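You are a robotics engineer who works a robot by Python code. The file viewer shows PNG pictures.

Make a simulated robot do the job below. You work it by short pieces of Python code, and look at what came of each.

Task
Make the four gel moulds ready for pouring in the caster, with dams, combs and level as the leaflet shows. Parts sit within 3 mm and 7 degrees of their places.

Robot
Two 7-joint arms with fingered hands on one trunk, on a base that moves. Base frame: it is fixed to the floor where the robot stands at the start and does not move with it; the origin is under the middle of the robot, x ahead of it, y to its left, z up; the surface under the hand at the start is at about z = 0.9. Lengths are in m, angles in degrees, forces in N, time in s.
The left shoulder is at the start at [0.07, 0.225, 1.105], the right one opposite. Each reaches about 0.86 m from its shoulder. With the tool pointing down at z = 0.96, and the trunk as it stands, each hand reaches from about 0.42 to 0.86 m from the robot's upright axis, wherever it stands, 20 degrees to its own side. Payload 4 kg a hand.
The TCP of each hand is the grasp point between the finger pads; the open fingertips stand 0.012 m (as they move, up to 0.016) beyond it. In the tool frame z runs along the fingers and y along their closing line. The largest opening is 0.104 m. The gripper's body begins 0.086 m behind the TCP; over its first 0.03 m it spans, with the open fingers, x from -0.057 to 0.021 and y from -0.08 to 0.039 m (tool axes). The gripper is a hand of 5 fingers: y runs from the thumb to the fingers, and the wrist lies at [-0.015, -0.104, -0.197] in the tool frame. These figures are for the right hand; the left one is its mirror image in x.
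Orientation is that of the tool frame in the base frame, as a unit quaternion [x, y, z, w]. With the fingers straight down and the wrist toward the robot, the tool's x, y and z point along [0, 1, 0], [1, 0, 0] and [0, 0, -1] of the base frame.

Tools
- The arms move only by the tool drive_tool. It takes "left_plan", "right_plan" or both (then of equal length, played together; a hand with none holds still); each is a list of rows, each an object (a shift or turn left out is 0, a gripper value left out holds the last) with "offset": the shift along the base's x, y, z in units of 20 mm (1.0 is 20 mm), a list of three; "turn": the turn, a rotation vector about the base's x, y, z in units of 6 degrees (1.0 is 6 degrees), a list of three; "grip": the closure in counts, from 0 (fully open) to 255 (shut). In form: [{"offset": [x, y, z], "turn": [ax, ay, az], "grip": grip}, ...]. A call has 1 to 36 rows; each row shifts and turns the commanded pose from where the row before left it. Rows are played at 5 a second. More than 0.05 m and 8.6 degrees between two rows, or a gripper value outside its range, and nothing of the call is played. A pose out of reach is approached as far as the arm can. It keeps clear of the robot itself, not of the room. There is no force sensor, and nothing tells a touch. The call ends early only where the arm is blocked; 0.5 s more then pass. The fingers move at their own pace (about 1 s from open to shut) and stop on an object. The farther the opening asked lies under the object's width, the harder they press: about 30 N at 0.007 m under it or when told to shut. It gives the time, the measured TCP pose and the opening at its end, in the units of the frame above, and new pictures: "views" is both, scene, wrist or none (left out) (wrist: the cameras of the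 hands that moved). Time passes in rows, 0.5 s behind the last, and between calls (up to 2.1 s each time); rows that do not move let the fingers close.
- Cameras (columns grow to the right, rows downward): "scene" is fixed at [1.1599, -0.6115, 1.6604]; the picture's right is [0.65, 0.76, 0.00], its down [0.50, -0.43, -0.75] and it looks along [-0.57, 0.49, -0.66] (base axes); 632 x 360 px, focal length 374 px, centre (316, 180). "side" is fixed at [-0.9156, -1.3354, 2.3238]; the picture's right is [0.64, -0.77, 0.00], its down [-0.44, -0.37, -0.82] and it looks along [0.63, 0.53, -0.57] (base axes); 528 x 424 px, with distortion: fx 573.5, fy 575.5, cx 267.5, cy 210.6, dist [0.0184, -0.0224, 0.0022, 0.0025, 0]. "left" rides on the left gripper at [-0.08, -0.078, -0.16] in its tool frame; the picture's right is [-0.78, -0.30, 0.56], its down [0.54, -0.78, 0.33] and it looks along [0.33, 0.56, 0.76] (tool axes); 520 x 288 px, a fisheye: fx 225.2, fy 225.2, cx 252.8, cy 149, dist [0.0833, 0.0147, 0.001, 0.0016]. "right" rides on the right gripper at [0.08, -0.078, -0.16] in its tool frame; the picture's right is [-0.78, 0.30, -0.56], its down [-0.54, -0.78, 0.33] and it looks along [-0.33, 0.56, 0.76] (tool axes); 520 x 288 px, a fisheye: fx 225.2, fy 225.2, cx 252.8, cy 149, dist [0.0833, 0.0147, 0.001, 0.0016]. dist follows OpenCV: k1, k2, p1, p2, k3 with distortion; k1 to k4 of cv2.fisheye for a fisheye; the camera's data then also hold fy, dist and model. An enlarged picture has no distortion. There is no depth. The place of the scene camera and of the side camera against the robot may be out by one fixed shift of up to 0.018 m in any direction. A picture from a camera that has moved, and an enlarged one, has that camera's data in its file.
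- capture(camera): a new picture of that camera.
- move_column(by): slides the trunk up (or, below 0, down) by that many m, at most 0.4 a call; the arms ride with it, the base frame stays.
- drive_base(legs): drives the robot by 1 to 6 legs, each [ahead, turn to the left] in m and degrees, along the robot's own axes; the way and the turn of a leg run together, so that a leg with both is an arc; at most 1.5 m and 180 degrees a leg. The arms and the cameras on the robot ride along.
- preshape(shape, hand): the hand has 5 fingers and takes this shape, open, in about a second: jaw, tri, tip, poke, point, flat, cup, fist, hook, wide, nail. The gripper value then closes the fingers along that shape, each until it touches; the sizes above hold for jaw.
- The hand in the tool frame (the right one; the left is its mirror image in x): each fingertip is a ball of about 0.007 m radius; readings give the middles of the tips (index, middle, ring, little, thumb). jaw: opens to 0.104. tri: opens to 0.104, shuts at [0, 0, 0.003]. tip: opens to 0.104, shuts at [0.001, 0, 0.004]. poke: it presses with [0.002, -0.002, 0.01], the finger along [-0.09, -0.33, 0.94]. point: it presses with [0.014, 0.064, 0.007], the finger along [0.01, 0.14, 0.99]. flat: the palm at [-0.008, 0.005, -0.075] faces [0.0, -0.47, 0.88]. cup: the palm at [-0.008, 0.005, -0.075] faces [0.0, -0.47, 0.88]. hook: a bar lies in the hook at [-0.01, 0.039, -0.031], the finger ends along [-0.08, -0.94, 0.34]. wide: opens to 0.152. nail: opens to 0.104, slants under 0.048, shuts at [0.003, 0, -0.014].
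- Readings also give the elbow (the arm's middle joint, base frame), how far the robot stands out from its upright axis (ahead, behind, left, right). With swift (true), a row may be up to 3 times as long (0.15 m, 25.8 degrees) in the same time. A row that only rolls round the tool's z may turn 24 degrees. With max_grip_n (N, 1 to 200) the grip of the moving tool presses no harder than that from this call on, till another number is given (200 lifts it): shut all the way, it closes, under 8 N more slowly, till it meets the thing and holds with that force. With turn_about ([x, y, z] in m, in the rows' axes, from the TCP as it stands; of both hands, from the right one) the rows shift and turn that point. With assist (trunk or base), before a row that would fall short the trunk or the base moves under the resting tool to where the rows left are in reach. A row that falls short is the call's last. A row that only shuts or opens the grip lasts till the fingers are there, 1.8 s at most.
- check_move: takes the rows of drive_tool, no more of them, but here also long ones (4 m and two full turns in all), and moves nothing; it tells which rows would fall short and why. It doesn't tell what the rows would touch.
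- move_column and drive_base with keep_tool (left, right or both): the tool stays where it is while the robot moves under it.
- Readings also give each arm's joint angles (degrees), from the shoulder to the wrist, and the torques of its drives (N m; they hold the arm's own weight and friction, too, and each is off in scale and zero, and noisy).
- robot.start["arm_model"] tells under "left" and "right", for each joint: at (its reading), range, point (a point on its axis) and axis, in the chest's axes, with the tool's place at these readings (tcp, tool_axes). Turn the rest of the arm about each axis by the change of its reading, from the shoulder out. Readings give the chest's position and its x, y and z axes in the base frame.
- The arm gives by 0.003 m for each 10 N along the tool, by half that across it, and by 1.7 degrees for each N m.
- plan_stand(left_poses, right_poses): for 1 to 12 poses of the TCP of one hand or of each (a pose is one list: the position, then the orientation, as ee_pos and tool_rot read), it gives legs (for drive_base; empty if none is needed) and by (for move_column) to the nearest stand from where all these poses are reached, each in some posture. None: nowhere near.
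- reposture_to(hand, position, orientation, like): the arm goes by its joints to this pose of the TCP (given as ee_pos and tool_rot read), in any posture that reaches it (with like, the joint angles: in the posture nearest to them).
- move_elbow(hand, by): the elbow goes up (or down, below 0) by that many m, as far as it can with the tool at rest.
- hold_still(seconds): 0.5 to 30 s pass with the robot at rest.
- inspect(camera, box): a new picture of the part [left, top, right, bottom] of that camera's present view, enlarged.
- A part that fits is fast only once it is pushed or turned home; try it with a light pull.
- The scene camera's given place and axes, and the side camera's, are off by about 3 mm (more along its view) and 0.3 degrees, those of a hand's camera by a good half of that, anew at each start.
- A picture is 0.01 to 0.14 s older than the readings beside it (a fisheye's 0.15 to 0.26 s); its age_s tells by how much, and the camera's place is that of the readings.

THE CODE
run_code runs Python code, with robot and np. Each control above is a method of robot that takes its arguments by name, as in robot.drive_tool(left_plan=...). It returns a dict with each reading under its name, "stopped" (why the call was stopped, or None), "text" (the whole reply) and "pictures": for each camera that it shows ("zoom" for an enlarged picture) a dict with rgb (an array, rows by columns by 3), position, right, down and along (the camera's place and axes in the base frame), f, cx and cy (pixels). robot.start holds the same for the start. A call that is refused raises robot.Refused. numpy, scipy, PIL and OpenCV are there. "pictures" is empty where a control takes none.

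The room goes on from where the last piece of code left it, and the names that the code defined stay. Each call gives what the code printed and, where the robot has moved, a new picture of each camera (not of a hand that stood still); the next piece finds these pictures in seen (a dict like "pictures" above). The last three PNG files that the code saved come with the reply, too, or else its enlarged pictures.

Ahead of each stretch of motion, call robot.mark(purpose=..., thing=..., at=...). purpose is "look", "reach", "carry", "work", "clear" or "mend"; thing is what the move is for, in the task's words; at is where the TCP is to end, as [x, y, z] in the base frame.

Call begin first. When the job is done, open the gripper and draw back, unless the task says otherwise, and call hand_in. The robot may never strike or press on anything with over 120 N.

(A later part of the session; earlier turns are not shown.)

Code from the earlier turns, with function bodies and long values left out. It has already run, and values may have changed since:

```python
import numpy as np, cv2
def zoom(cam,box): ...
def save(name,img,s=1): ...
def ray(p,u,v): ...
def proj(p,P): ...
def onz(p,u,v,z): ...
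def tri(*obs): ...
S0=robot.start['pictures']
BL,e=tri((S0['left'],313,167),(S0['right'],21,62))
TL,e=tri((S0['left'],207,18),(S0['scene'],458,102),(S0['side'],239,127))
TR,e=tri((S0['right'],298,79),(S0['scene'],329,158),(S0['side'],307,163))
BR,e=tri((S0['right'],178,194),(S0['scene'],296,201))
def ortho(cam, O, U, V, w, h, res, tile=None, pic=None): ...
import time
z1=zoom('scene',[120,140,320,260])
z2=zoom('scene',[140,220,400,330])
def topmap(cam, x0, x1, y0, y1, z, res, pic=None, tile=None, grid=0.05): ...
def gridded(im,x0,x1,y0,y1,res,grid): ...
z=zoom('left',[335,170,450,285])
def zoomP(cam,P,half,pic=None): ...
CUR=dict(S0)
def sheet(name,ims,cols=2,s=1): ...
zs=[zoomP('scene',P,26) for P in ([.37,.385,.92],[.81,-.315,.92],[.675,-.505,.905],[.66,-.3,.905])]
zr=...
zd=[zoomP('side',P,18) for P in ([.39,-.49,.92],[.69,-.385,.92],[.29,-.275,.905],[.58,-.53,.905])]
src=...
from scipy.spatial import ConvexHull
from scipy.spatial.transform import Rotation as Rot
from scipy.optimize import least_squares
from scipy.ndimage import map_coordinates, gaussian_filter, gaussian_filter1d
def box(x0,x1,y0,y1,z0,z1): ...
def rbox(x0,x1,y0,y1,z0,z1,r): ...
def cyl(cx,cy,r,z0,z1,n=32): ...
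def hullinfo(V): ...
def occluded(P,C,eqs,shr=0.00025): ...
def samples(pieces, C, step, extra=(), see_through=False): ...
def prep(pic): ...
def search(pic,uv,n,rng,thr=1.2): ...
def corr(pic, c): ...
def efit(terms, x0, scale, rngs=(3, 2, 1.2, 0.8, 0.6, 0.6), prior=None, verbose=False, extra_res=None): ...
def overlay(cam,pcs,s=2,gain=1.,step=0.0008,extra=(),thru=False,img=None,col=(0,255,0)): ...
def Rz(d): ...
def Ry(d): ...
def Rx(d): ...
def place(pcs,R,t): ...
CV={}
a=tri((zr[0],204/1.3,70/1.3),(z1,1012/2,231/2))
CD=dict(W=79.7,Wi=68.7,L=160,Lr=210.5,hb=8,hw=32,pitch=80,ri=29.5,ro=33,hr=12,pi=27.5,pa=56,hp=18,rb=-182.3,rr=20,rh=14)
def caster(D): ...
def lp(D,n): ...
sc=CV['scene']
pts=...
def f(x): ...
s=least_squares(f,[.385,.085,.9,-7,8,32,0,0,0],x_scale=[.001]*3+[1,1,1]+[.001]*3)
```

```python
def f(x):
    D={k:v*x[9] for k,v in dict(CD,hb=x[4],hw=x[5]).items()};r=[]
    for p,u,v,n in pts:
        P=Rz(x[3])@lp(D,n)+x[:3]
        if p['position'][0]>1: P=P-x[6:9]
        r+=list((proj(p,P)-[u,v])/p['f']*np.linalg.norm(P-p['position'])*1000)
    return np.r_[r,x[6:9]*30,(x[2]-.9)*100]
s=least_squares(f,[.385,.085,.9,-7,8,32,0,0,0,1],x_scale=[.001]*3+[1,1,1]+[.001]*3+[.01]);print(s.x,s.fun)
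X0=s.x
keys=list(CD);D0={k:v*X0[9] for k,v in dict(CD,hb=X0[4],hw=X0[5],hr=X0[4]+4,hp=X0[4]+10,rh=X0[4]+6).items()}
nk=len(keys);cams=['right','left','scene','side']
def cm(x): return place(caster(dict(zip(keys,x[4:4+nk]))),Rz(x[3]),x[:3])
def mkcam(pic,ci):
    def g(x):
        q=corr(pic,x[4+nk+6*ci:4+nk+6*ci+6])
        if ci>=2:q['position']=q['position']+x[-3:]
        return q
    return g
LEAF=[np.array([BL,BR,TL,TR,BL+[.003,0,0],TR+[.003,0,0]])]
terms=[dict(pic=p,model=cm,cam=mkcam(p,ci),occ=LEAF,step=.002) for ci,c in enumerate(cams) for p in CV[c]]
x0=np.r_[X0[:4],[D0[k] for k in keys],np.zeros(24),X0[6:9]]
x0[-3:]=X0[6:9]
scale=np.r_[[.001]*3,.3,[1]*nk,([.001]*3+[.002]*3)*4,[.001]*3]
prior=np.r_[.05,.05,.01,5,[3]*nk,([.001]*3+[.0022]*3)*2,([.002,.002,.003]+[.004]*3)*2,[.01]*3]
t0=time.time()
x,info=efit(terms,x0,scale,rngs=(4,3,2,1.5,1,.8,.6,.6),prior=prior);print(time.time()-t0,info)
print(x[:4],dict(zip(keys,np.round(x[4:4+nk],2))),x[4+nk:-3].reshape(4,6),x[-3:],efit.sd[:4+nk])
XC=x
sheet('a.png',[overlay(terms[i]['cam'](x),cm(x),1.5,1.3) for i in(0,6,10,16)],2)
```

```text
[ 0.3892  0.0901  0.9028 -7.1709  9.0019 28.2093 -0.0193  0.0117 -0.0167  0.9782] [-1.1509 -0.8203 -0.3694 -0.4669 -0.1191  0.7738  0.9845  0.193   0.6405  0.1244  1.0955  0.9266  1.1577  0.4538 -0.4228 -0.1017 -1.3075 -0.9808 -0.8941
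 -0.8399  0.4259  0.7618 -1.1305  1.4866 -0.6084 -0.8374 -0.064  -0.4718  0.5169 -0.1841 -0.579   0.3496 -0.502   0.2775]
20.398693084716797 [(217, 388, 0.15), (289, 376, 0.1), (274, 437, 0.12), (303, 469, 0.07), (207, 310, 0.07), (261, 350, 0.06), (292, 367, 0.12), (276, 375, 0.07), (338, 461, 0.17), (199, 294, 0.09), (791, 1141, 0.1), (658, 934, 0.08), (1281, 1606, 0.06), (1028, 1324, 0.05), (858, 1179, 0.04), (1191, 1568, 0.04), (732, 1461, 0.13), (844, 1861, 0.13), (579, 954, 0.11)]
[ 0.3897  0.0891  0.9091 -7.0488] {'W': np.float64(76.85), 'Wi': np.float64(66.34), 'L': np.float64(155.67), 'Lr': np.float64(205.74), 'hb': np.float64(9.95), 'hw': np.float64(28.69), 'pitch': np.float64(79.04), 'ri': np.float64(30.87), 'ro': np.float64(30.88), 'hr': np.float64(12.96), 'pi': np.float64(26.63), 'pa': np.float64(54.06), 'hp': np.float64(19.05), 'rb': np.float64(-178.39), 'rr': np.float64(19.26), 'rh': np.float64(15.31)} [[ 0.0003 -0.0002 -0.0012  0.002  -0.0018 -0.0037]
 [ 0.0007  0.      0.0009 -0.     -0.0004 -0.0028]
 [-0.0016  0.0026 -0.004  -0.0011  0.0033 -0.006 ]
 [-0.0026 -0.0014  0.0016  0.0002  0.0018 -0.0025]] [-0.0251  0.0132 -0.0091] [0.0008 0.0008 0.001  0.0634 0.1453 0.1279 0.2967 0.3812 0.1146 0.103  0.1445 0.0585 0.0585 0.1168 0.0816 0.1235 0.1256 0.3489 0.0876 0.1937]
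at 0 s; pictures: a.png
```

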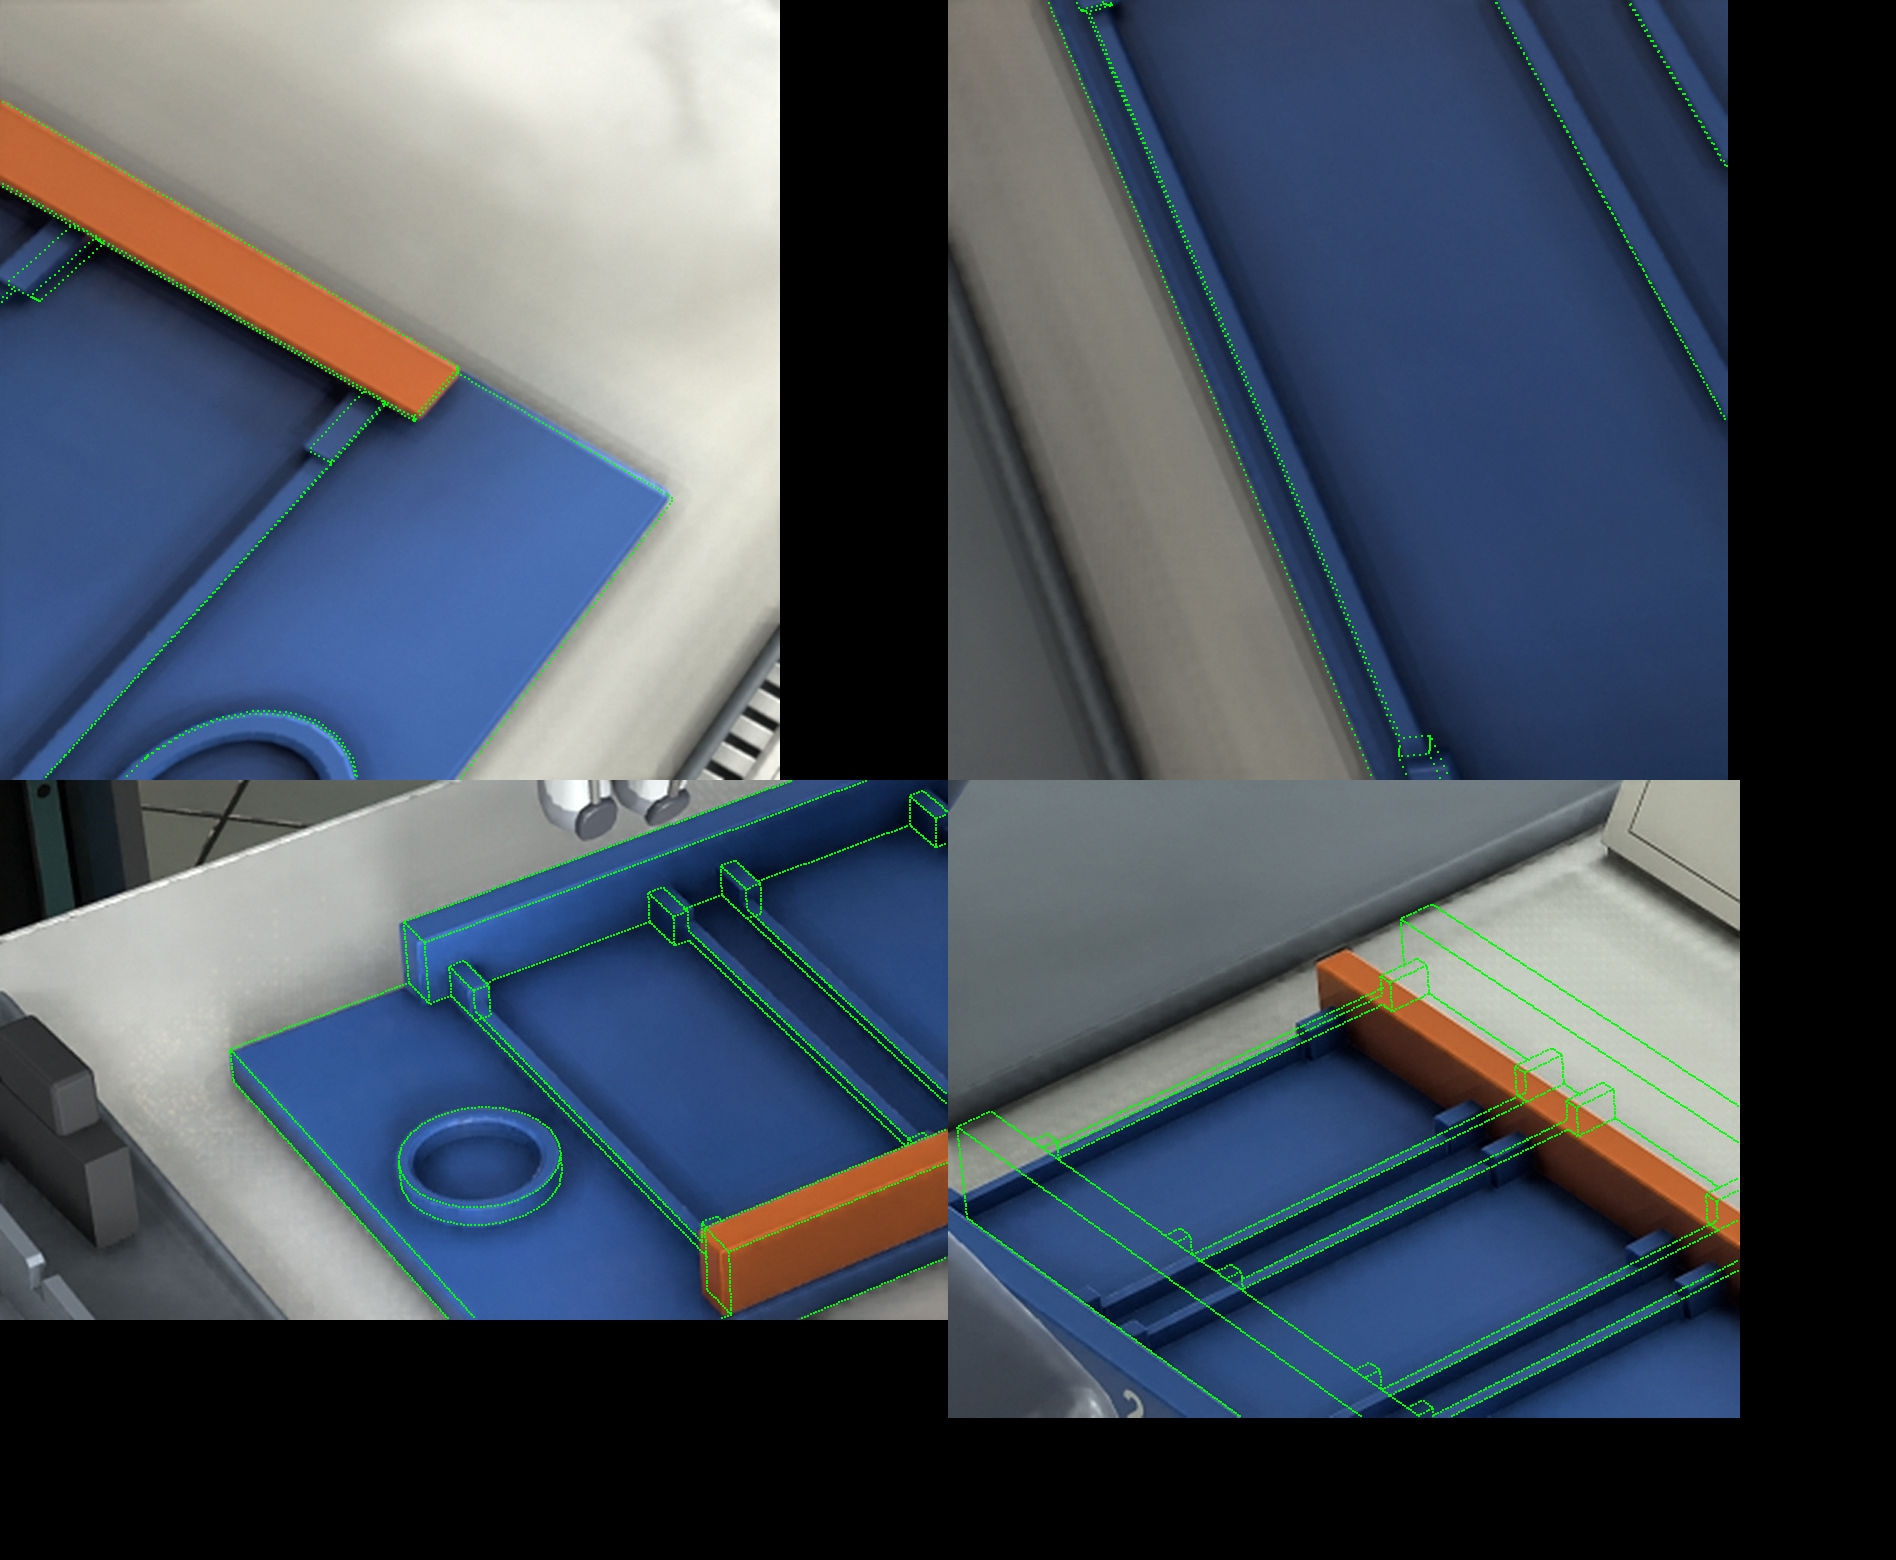

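```python
def crop(zs,n=360):
    out=[]
    for z in zs:
        H,W=z['rgb'].shape[:2];a=(H-n)//2;b=(W-n)//2
        q=dict(z);q.pop('_g',None);q['rgb']=z['rgb'][a:a+n,b:b+n];q['cx']=z['cx']-b;q['cy']=z['cy']-a;out.append(q)
    return out
def ticks(im):
    im=np.clip(im,0,255).astype(np.uint8).copy();im[0,:]=255;im[:,0]=255;return im
Q=[('left',TL,18),('scene',TL,26),('side',TL,20),('left',BL,18),('side',BL,20),
   ('right',TR,18),('scene',TR,26),('side',TR,20),('right',BL,16),('right',BR,18),
   ('scene',BR,26),('side',[.485,.236,.93],20),('left',[.485,.236,.93],20),('right',[.485,.236,.93],14),('right',[.445,-.075,.93],20)]
ZQ=[]
for c,P,h in Q:
    try: ZQ.append(crop([zoomP(c,P,h)])[0])
    except Exception as e: print(c,e);ZQ.append(dict(rgb=np.zeros((360,360,3))))
sheet('a.png',[ticks(z['rgb']) for z in ZQ],5)
def tipsw(rd,h):
    return np.array(rd[h+'_ee_pos'])+np.array(rd[h+'_fingertips'])@Rot.from_quat(rd[h+'_tool_rot']).as_matrix().T
ims=[];ZH=[]
for c,h,hf in(('scene','right',36),('scene','left',30),('side','left',26),('right','right',80)):
    T=tipsw(robot.start,h);zz=zoomP(c,T.mean(0),hf);ZH.append(zz);im=cv2.resize(zz['rgb'],None,fx=1.4,fy=1.4)
    for P in T:
        u,v=proj(zz,P)*1.4;cv2.circle(im,(int(u),int(v)),int(1.4*zz['f']*.007/((P-zz['position'])@zz['along'])),(0,255,0),1)
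    ims.append(im)
sheet('b.png',ims,2)
```

```text
right -12 is not a number from 0 to 520
at 0 s; pictures: a.png, b.png
```

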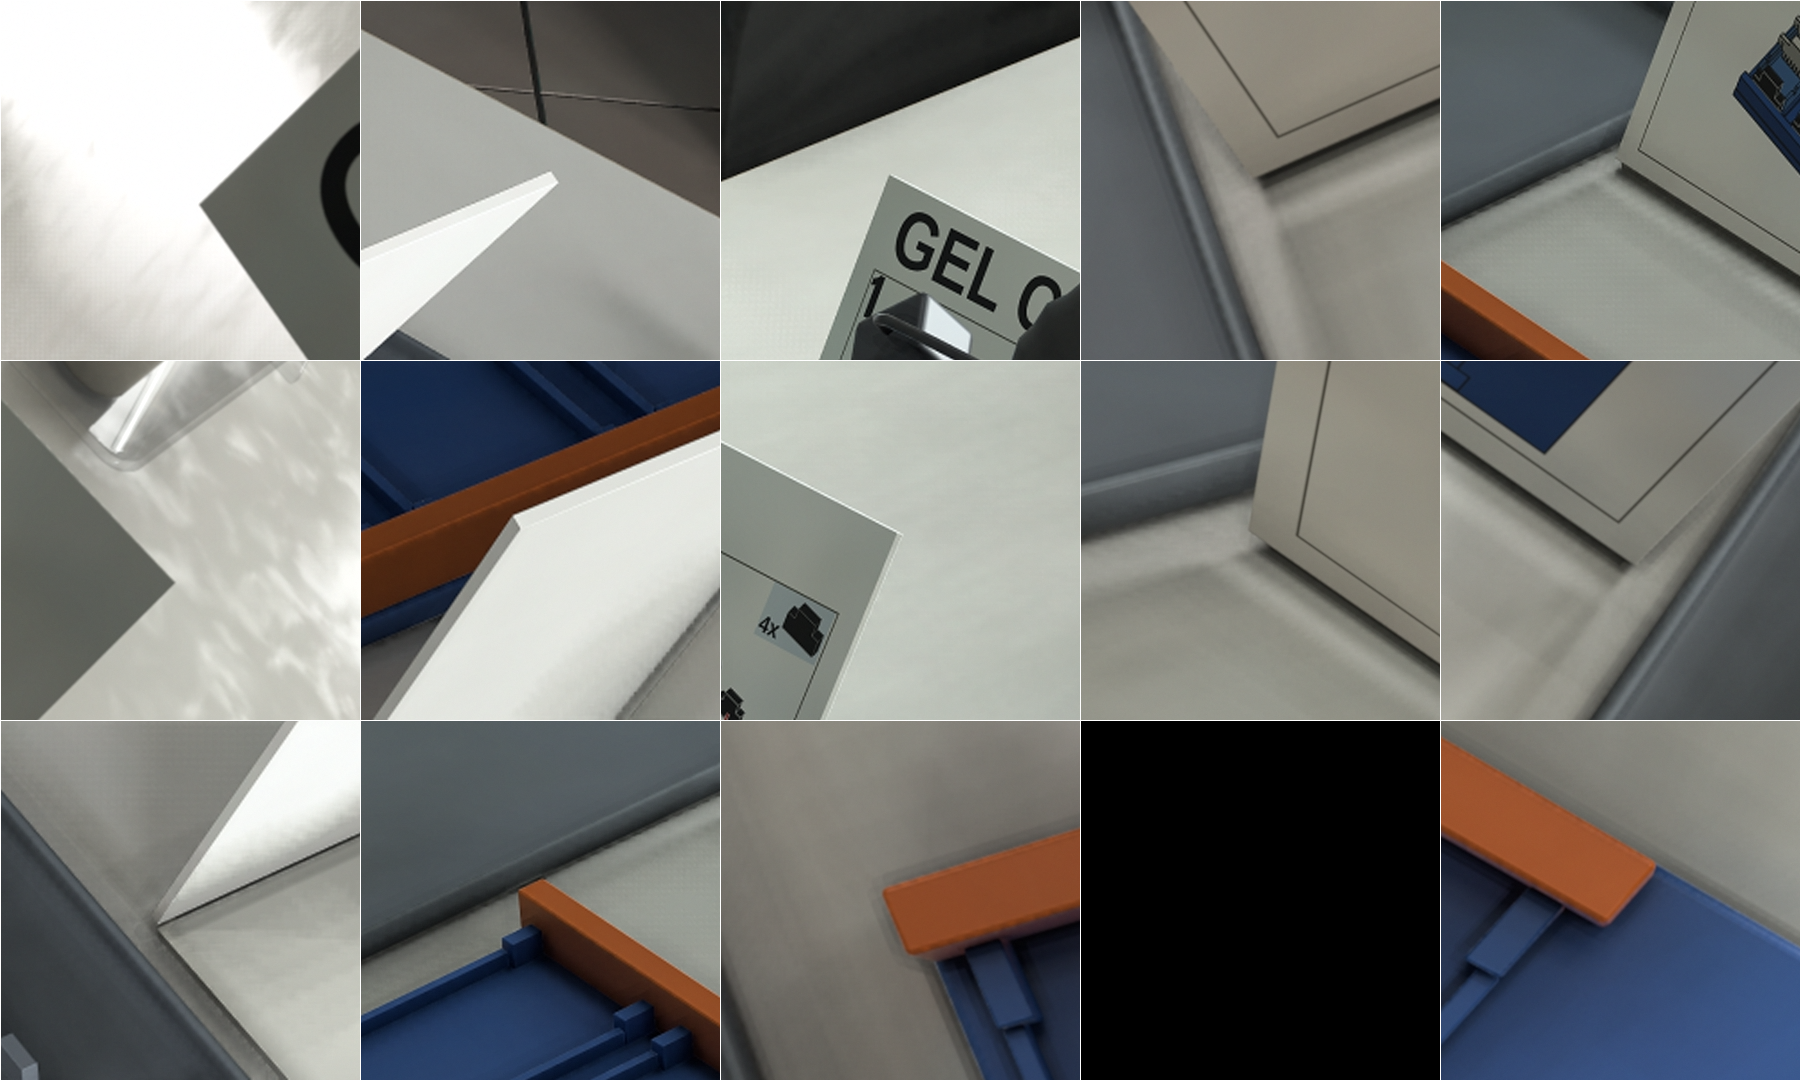

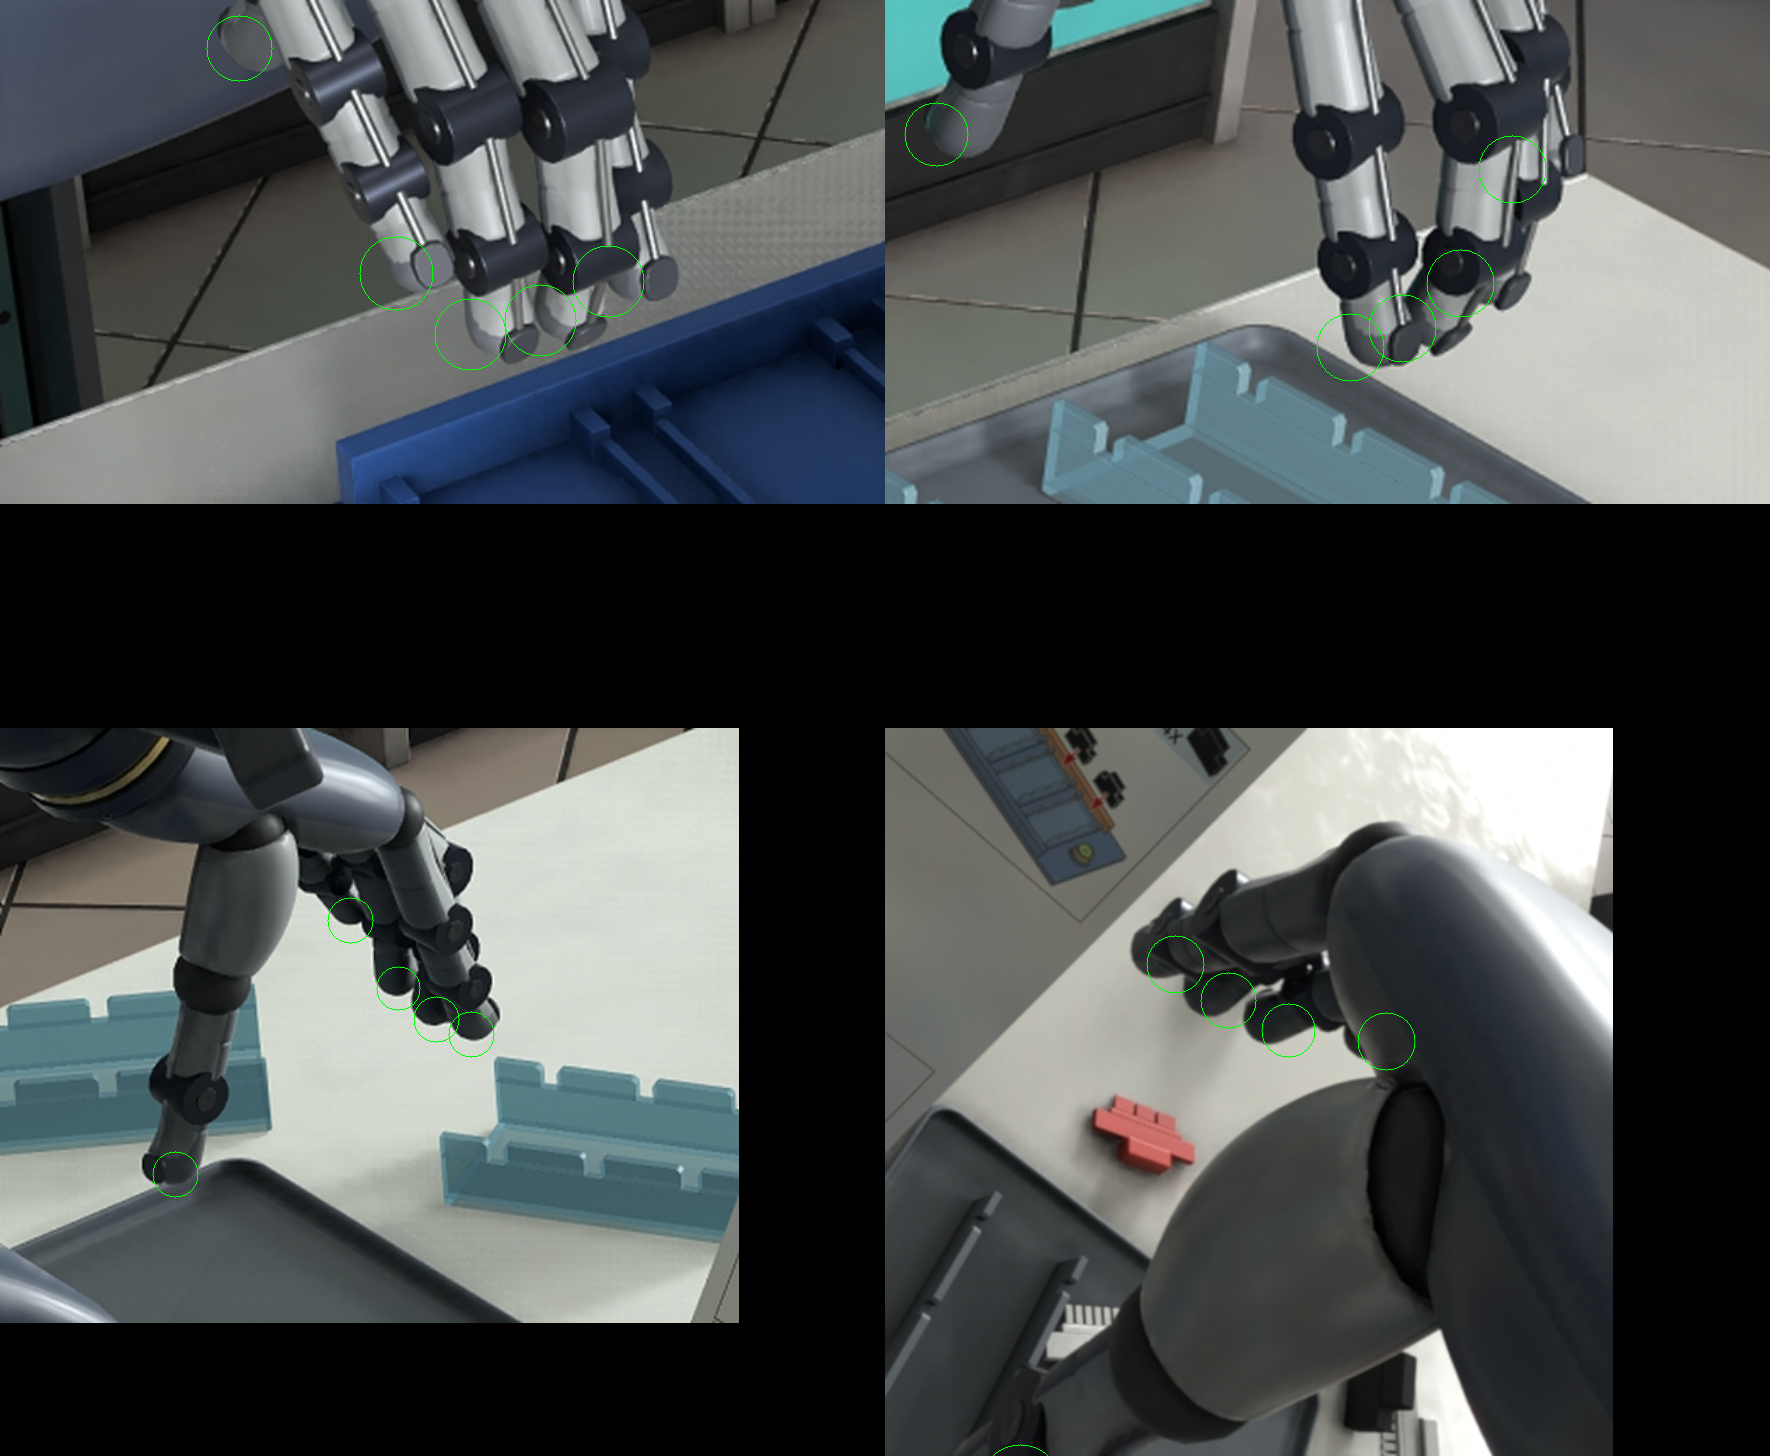

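```python
def cell(k,u,v): return (ZQ[k],u-(k%5)*360,v-(k//5)*360)
def s13(z,k,u,v):
    H,W=z['rgb'].shape[:2];return (z,u/1.3-(k%2)*W,v/1.3-(k//2)*H)
OBS={
'TL':[cell(0,199,205),cell(1,550,172),cell(2,889,176)],
'TR':[cell(5,175,583),cell(6,513,516),cell(7,898,534)],
'BLi':[cell(3,1278,137),cell(4,1639,151),cell(8,1298,534)],
'BR':[cell(9,1634,564),cell(10,156,920)],
'ow1':[cell(11,541,879),cell(12,882,889),pts[10][:3]],
'ow2':[cell(11,519,890),cell(12,910,956),pts[9][:3]],
'ow3':[cell(14,1657,866),pts[5][:3]],
'ow4':[cell(14,1608,926),pts[4][:3]],
'rc1':[s13(zs[3],3,1336,553),s13(zr[2],2,209,986)],
'rc2':[s13(zs[3],3,1390,596),s13(zr[2],2,214,939)],
'rc3':[s13(zs[3],3,1101,872),s13(zr[2],2,479,1041),s13(zd[1],1,811,247)],
'rc4':[s13(zs[3],3,1045,827),s13(zr[2],2,476,1087),s13(zd[1],1,794,265)],
'ring':[pts[14][:3],(sc[0],382/1.2,304/1.2)],
}
def whichcam(p):
    return int(np.argmin([np.linalg.norm(p['position']-S0[c]['position']) for c in cams]))
names=list(OBS);P0=np.array([tri(*OBS[n])[0] for n in names])
for n in names: print(n,tri(*OBS[n]))
sig=np.r_[([.0012]*3+[.0025]*3)*2,([.002,.002,.003]+[.004]*3)*2,[.009]*3]
def cc(p,c):
    ci=whichcam(p);q=corr(p,c[6*ci:6*ci+6])
    if ci>=2:q['position']=q['position']+c[24:27]
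    return q
def f(x):
    c=x[:27];P=x[27:].reshape(-1,3);r=[]
    for n,X in zip(names,P):
        for p,u,v in OBS[n]:
            q=cc(p,c);r+=list((proj(q,X)-[u,v])/p['f']*np.linalg.norm(X-p['position'])*1000/.4)
    z=dict(zip(names,P[:,2]))
    r+=[(z['ow1']-z['ow3'])/.0005,(z['ow2']-z['ow4'])/.0005,(z['TL']-z['TR'])/.0005,(z['rc1']-z['rc4'])/.0005]
    return np.r_[r,c/sig]
s=least_squares(f,np.r_[np.zeros(27),P0.ravel()],x_scale=.001,loss='soft_l1');print(np.round(s.fun,1))
C0=s.x[:27];print(C0[:24].reshape(4,6),C0[24:]);PB=dict(zip(names,s.x[27:].reshape(-1,3)));print(PB)
print(np.linalg.norm(PB['ow1']-PB['ow3']),np.linalg.norm(PB['rc1']-PB['rc4']))
```

```text
TL (array([0.748 , 0.2318, 1.1678]), [0.002, 0.0014, 0.0008])
TR (array([ 0.6937, -0.1836,  1.1666]), [0.0036, 0.0014, 0.0032])
BLi (array([0.5948, 0.237 , 0.9191]), [0.0019, 0.0019, 0.0007])
BR (array([ 0.5432, -0.1625,  0.9033]), [0.0009, 0.0009])
ow1 (array([0.4893, 0.2379, 0.9334]), [0.0012, 0.0044, 0.0037])
ow2 (array([0.4797, 0.2392, 0.9327]), [0.0018, 0.0053, 0.0042])
ow3 (array([ 0.4481, -0.075 ,  0.9307]), [0.0008, 0.0008])
ow4 (array([ 0.438 , -0.074 ,  0.9303]), [0.001, 0.001])
rc1 (array([ 0.649 , -0.2692,  0.9068]), [0.0, 0.0])
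rc2 (array([ 0.66  , -0.2672,  0.9046]), [0.0003, 0.0003])
rc3 (array([ 0.6754, -0.3347,  0.9078]), [0.0002, 0.0038, 0.0038])
rc4 (array([ 0.6647, -0.3369,  0.9099]), [0.0005, 0.0044, 0.0045])
ring (array([ 0.3668, -0.0863,  0.9148]), [0.0004, 0.0004])
[ 0.2  0.2  0.2 -0.2  0.2  0.2  0.7  0.3  0.1  0.4 -0.8 -0.5 -0.3 -0.4  0.  -0.1 -0.1  0.3 -0.3 -0.7 -1.   0.   0.6 -0.8  0.5  1.9  0.6  0.5 -0.3  0.5 -0.5
 -1.  -0.6 -0.6 -0.  -0.1 -0.1 -0.  -0.3 -0.5 -0.8  0.3  0.5 -0.1  0.3  0.4 -0.2  0.  -0.1 -0.2 -0.4 -0.3 -0.8 -0.2  0.7 -0.1  0.6  0.   1.3 -0.  -0.5  0.7
  0.2  0.4  0.8  0.   0.  -0.2  0.5 -0.1  1.6  0.4 -0.7  0.3  0.5 -1.6 -0.2  0.2  3.  -0.2 -0.3  0.2 -0.2  0.1 -0.   0.4 -1.2 -0.7 -0.3 -0.1  0.3  0.1  0.3
  0.5 -0.4  0.6 -0.6]
[[ 0.0019  0.0005 -0.0008  0.0007  0.0012 -0.0039]
 [-0.0003  0.0003  0.0035 -0.0004 -0.0009  0.0004]
 [-0.0004  0.0003 -0.0001  0.0017 -0.0048 -0.0029]
 [-0.0005 -0.0002  0.0008  0.0002  0.0011  0.0021]] [-0.0032  0.005  -0.0057]
{'TL': array([0.742 , 0.2309, 1.1666]), 'TR': array([ 0.6902, -0.184 ,  1.1664]), 'BLi': array([0.5962, 0.2401, 0.9139]), 'BR': array([ 0.5424, -0.1651,  0.9063]), 'ow1': array([0.4863, 0.2374, 0.9329]), 'ow2': array([0.4767, 0.2386, 0.9323]), 'ow3': array([ 0.4473, -0.0782,  0.9329]), 'ow4': array([ 0.4372, -0.0773,  0.9324]), 'rc1': array([ 0.6482, -0.2707,  0.9104]), 'rc2': array([ 0.6591, -0.2687,  0.9083]), 'rc3': array([ 0.6725, -0.3347,  0.9083]), 'rc4': array([ 0.6619, -0.337 ,  0.9105]), 'ring': array([ 0.3662, -0.0896,  0.9168])}
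0.3180158862432662 0.06765290535904431
at 0 s; pictures: none, as the robot has not moved
```

```python
yaw=np.degrees(np.arctan2(*(PB['ow1']-PB['ow3'])[[1,0]]))-90
c0=(PB['ow1']+PB['ow3'])/2-Rz(yaw)@[.079,0,.031]
D0=dict(W=79.2,Wi=68.6,L=159.5,Lr=210,hb=10,hw=30.5,pitch=79.8,ri=29.5,ro=33,hr=14,pi=27.5,pa=56,hp=19.5,rb=-181.9,rr=19.8,rh=16)
def tie(x):
    D=dict(zip(keys,x[4:4+nk]));p=D['pitch']/80
    r=[(D['L']-160*p)/.4,(D['ro']-33*p)/.2,(D['ri']-29.5*p)/.3,(D['rb']+182.3*p)/.4]
    c=x[4+nk:]
    for n in names:
        ob=[(cc(pp,c),u,v) for pp,u,v in OBS[n]];X,_=tri(*ob)
        for q,u,v in ob: r+=list((proj(q,X)-[u,v])/q['f']*np.linalg.norm(X-q['position'])*1000/.5)
    return np.r_[r,c/sig]
x0=np.r_[c0,yaw,[D0[k] for k in keys],C0];print(x0[:4])
prior=np.r_[.05,.05,.01,5,[2]*nk,[1]*27]
x,info=efit(terms,x0,scale,rngs=(1.5,1.2,1,.8,.6,.6),prior=prior,extra_res=tie);print(info)
print(x[:4],{k:float(v) for k,v in zip(keys,np.round(x[4:4+nk],2))},x[4+nk:-3].reshape(4,6),x[-3:],efit.sd[:4+nk])
XC=x
sheet('a.png',[overlay(terms[i]['cam'](x),cm(x),1.3,1.3) for i in(1,6,10,16)],2)
```

```text
[ 0.3884  0.0893  0.9019 -7.0458]
[(300, 412, 0.14), (332, 405, 0.09), (301, 453, 0.14), (314, 482, 0.09), (238, 320, 0.11), (288, 356, 0.06), (349, 373, 0.08), (314, 374, 0.06), (426, 462, 0.11), (247, 300, 0.09), (661, 1221, 0.28), (623, 1009, 0.19), (873, 1646, 0.3), (841, 1342, 0.13), (791, 1132, 0.1), (889, 1525, 0.21), (943, 1379, 0.15), (1159, 1703, 0.14), (829, 1268, 0.16)]
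[ 0.3899  0.0907  0.9045 -7.2772] {'W': 78.68, 'Wi': 68.13, 'L': 159.37, 'Lr': 209.79, 'hb': 9.7, 'hw': 29.23, 'pitch': 80.25, 'ri': 29.64, 'ro': 33.06, 'hr': 11.97, 'pi': 27.04, 'pa': 55.75, 'hp': 19.19, 'rb': -182.32, 'rr': 20.07, 'rh': 16.15} [[ 0.0024  0.0017 -0.0019  0.0037  0.0024 -0.0007]
 [-0.0009  0.0005  0.0033  0.0022 -0.005   0.0023]
 [-0.0004 -0.0007  0.001   0.0027 -0.0015 -0.0011]
 [ 0.0006  0.0001  0.0015  0.001  -0.0005  0.0036]] [-0.0031  0.0014 -0.0042] [0.0009 0.0009 0.001  0.0563 0.1011 0.0856 0.2368 0.2999 0.1058 0.102  0.1156 0.0464 0.0507 0.109  0.07   0.0843 0.1143 0.2796 0.0766 0.2247]
at 0 s; pictures: a.png
```

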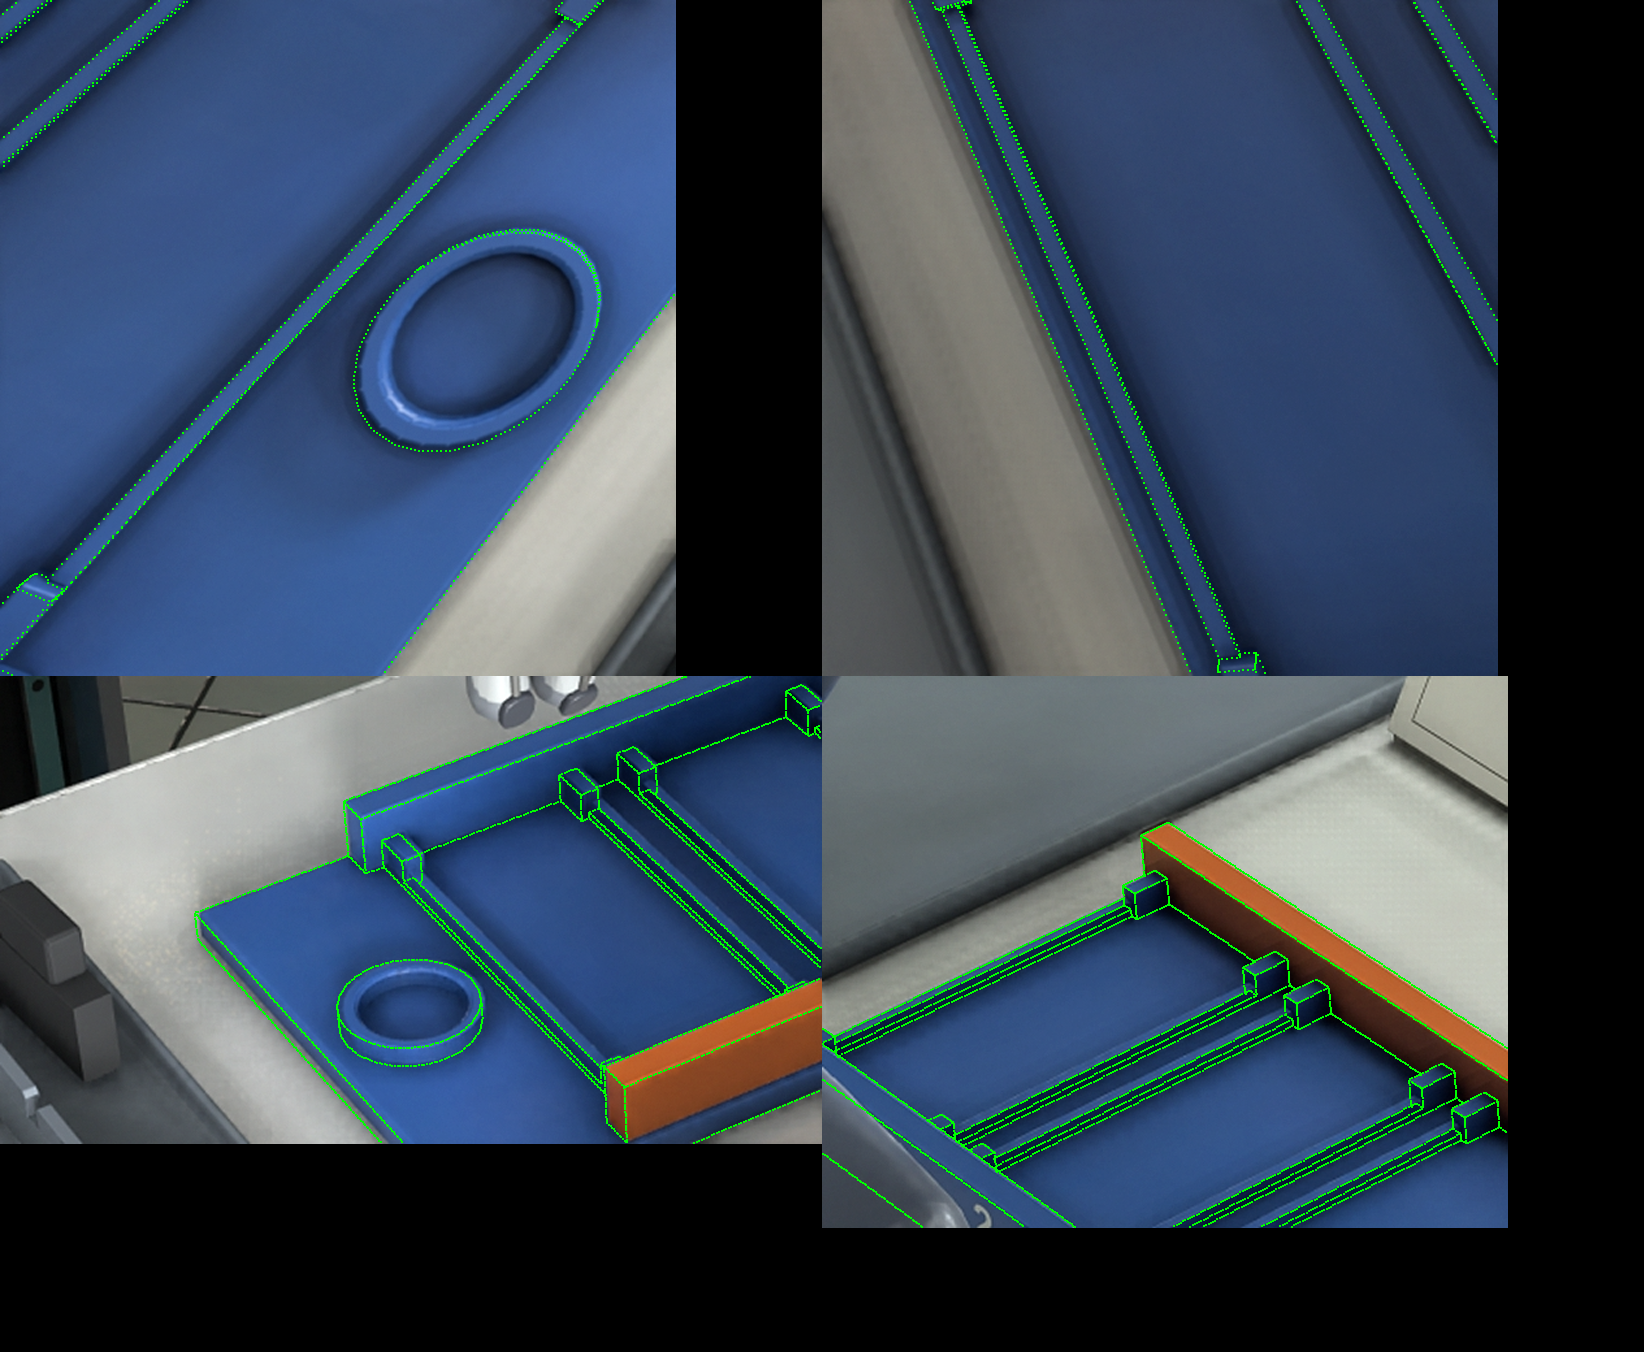

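```python
D0=dict(W=79,Wi=68.5,L=159.8,Lr=210,hb=10,hw=30,pitch=80,ri=29.6,ro=33.2,hr=15.8,pi=27.5,pa=56,hp=20,rb=-182,rr=19.8,rh=16)
x0=np.r_[c0,yaw,[D0[k] for k in keys],C0]
x,info=efit(terms,x0,scale,rngs=(1.2,1,.8,.6,.6,.5),prior=prior,extra_res=tie);print(info)
print(x[:4],{k:float(v) for k,v in zip(keys,np.round(x[4:4+nk],2))},x[4+nk:-3].reshape(4,6),x[-3:])
XC=x
za=zoomP('scene',np.array(x[:3])+Rz(x[3])@[-.06,-.08,.015],12);zb=zoomP('side',np.array(x[:3])+Rz(x[3])@[.06,.08,.015],9)
sheet('a.png',[overlay(cc(p,x[4+nk:]),cm(x),1.3,1.7,step=.0012) for p in(za,zb,CV['right'][0],CV['left'][2])],2)
```

```text
[(267, 413, 0.18), (335, 403, 0.13), (348, 457, 0.13), (379, 478, 0.1), (265, 322, 0.08), (306, 356, 0.06), (329, 367, 0.08), (318, 372, 0.07), (427, 457, 0.11), (266, 298, 0.08), (1024, 1202, 0.07), (833, 977, 0.06), (1519, 1645, 0.04), (1198, 1344, 0.05), (1016, 1137, 0.05), (1420, 1504, 0.04), (1160, 1370, 0.08), (1423, 1689, 0.09), (987, 1247, 0.08)]
[ 0.3891  0.0896  0.9026 -7.1762] {'W': 78.58, 'Wi': 67.96, 'L': 159.08, 'Lr': 210.34, 'hb': 10.24, 'hw': 29.21, 'pitch': 79.81, 'ri': 29.43, 'ro': 32.91, 'hr': 15.73, 'pi': 26.99, 'pa': 55.47, 'hp': 19.7, 'rb': -181.53, 'rr': 19.99, 'rh': 15.4} [[ 0.002   0.0009 -0.0019  0.001   0.0025 -0.0032]
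 [-0.0002  0.0005  0.0028  0.0002 -0.0027  0.0008]
 [-0.0007  0.0004  0.0006  0.0014 -0.0025 -0.0028]
 [-0.0004 -0.0005  0.0008  0.0002  0.0007  0.0012]] [-0.0041  0.0026 -0.0043]
at 0 s; pictures: a.png
```

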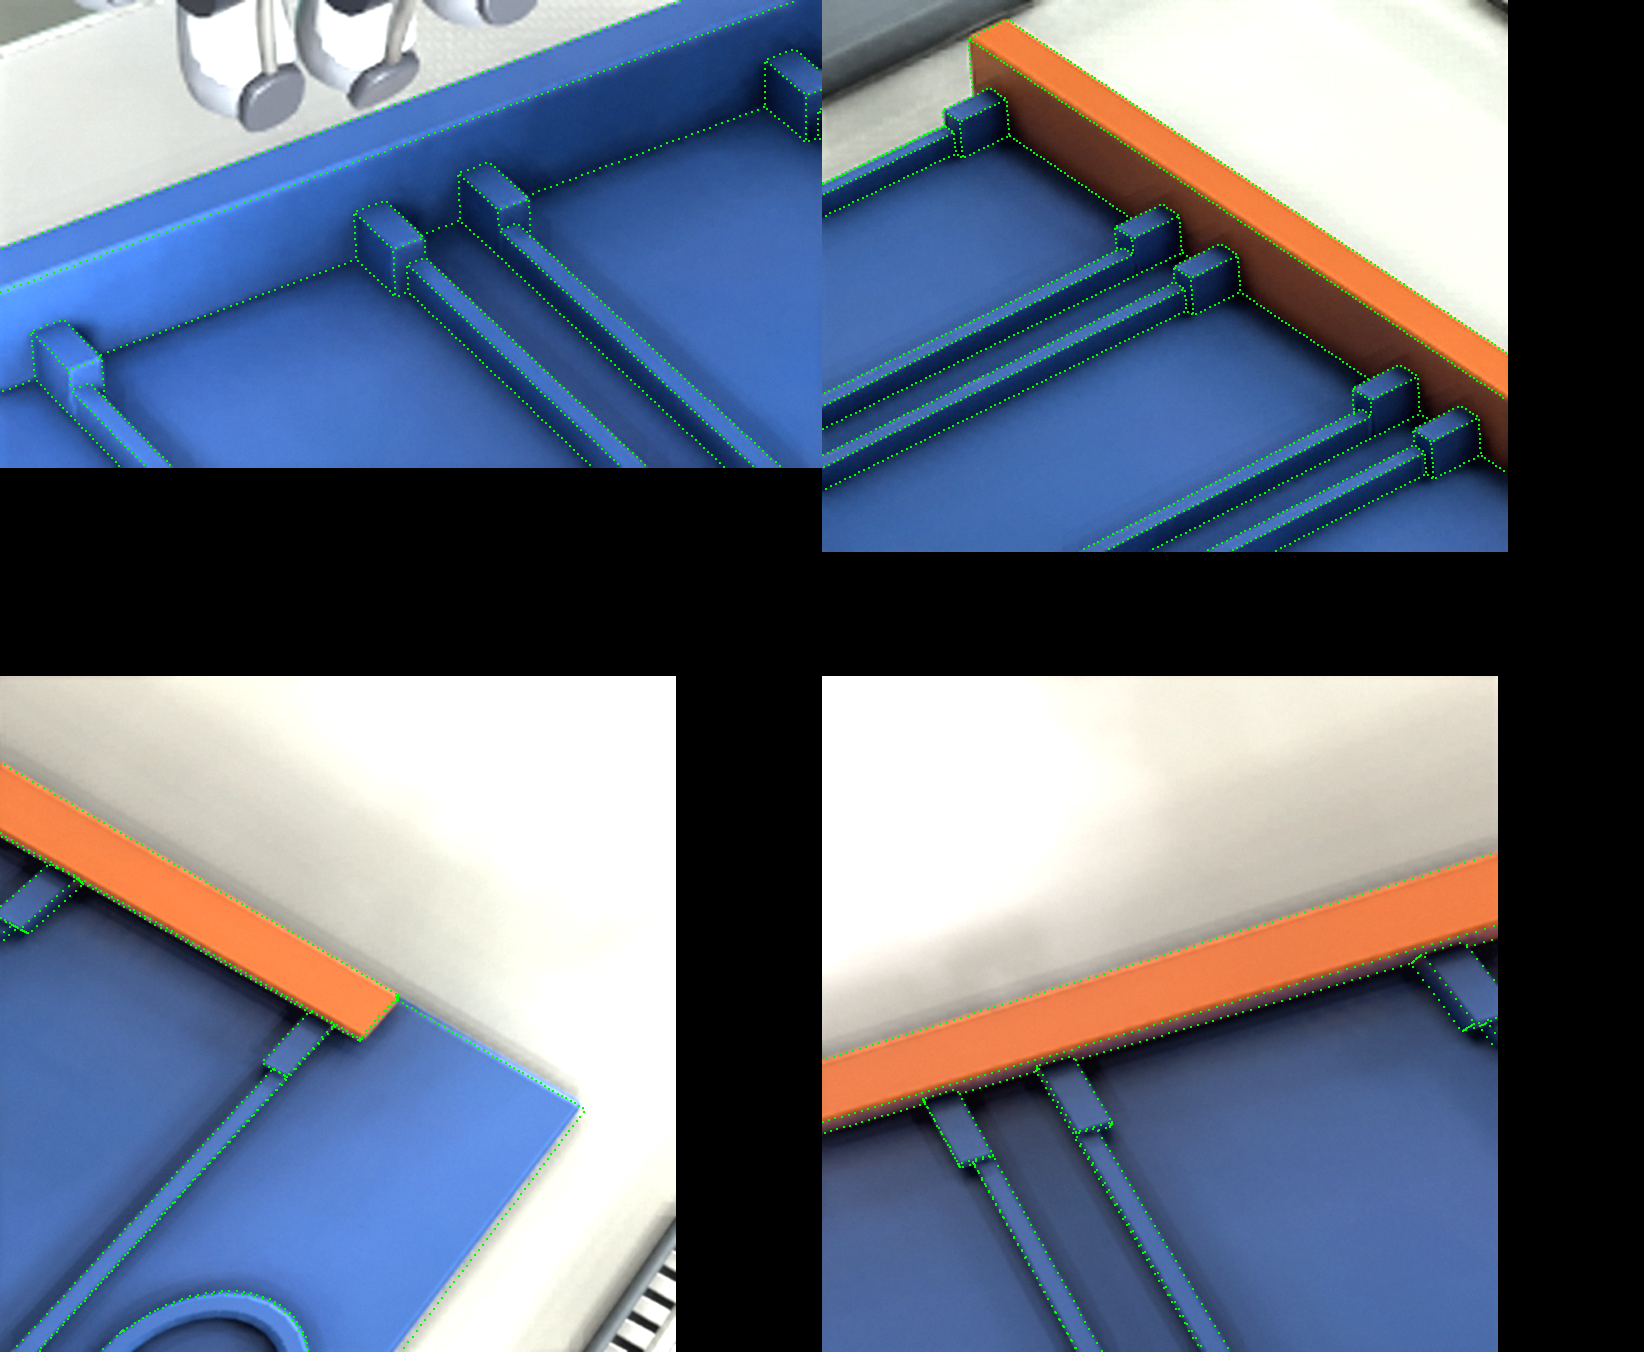

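```python
CC=XC[4+nk:].copy();CD=dict(zip(keys,XC[4:4+nk]));CT=XC[:3].copy();CYAW=XC[3];ZT=CT[2]
def fx(p): return cc(p,CC)
def zw(cam,P,half):
    return fx(zoomP(cam,P,half,pic=fx(S0[cam])))
def dam(D):
    L,T,H,hl,hh=np.array(D)/1000
    return [box(-T/2,T/2,-L/2,L/2,0,H),rbox(-T/2,T/2,-hl/2,hl/2,H,H+hh,.0013)]
DD=[53.2,12,22,30,12]
# guesses from the map at z=0.9 of the scene camera: (x,y,yaw of the long axis)
def ground(u,v,zimg,z=None): return onz(fx(zimg),u/2,v/2,ZT if z is None else z)
tops={'A':(z1,(782,70),(775,58),(797,82)),'B':(z1,(474,272),(469,255),(478,291)),'C':(z1,(107,262),(111,243),(103,281)),'D':(z1,(303,363),(282,354),(325,373)),'E':(z1,(234,482),(236,461),(232,504)),
'F':(z2,(270,332),(255,315),(286,349)),'G':(z2,(538,343),(553,320),(523,367)),'H':(z2,(842,435),(810,436),(874,434))}
DAM={};DV={}
for k,(zi,c,a,b) in tops.items():
    zb_=ZT+(.003 if k in'AB' else 0)
    P=ground(*c,zi,zb_+.034);d=ground(*b,zi,zb_+.034)-ground(*a,zi,zb_+.034)
    DAM[k]=np.r_[P[:2],zb_,np.degrees(np.arctan2(d[1],d[0]))-90]
    DV[k]=[zw('scene',P-[0,0,.017],26),zw('side',P-[0,0,.017],18)]
ims=[]
for k in DAM:
    m=lambda x:place(dam(x[4:9]),Rz(x[3]),x[:3])
    vs=DV[k] if k!='A' else DV[k][:1]
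    x,info=efit([dict(pic=p,model=m) for p in vs],np.r_[DAM[k],DD],[.001]*3+[1]+[1]*5,rngs=(4,3,2,1.5,1,.7,.5),prior=[.01,.01,.002,10,1,.5,2,1,2])
    print(k,x,info);DAM[k]=x[:4]
    ims+=[overlay(crop([p],300)[0],m(x),1.3,1.3,step=.0015) for p in DV[k]]
sheet('a.png',ims,4)
```

```text
A [  0.2959  -0.1645   0.9053 -92.9893  53.0857  11.8701  26.1431  29.7304  15.2774] [(250, 282, 0.07)]
B [   0.3386   -0.3642    0.9074 -111.3354   53.8674   11.8009   26.3585   29.9503   15.6496] [(215, 283, 0.07), (206, 294, 0.11)]
C [   0.2041   -0.489     0.8968 -120.6414   53.112    11.8959   26.1599   29.5502   15.4794] [(267, 282, 0.05), (35, 292, 0.2)]
D [  0.3344  -0.4476   0.897  -72.842   53.0042  11.8251  26.265   29.6795  15.5422] [(277, 283, 0.05), (0, 282, 1.43)]
E [   0.3896   -0.5013    0.9039 -116.0863   53.0783   11.8686   25.2842   29.7571   15.1805] [(249, 276, 0.1), (105, 286, 0.05)]
F [  0.5952  -0.49     0.9015 -84.3803  52.6891  11.7757  26.1404  29.6664  15.3336] [(282, 285, 0.03), (142, 282, 0.1)]
G [   0.6837   -0.3982    0.9041 -153.7644   52.922    11.6094   26.3819   29.1561   15.6383] [(235, 273, 0.1), (212, 291, 0.11)]
H [  0.809   -0.3197   0.9042 -37.8784  53.1153  11.7053  18.7755  30.0419  15.5616] [(206, 251, 0.05), (72, 264, 0.19)]
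at 0 s; pictures: a.png
```

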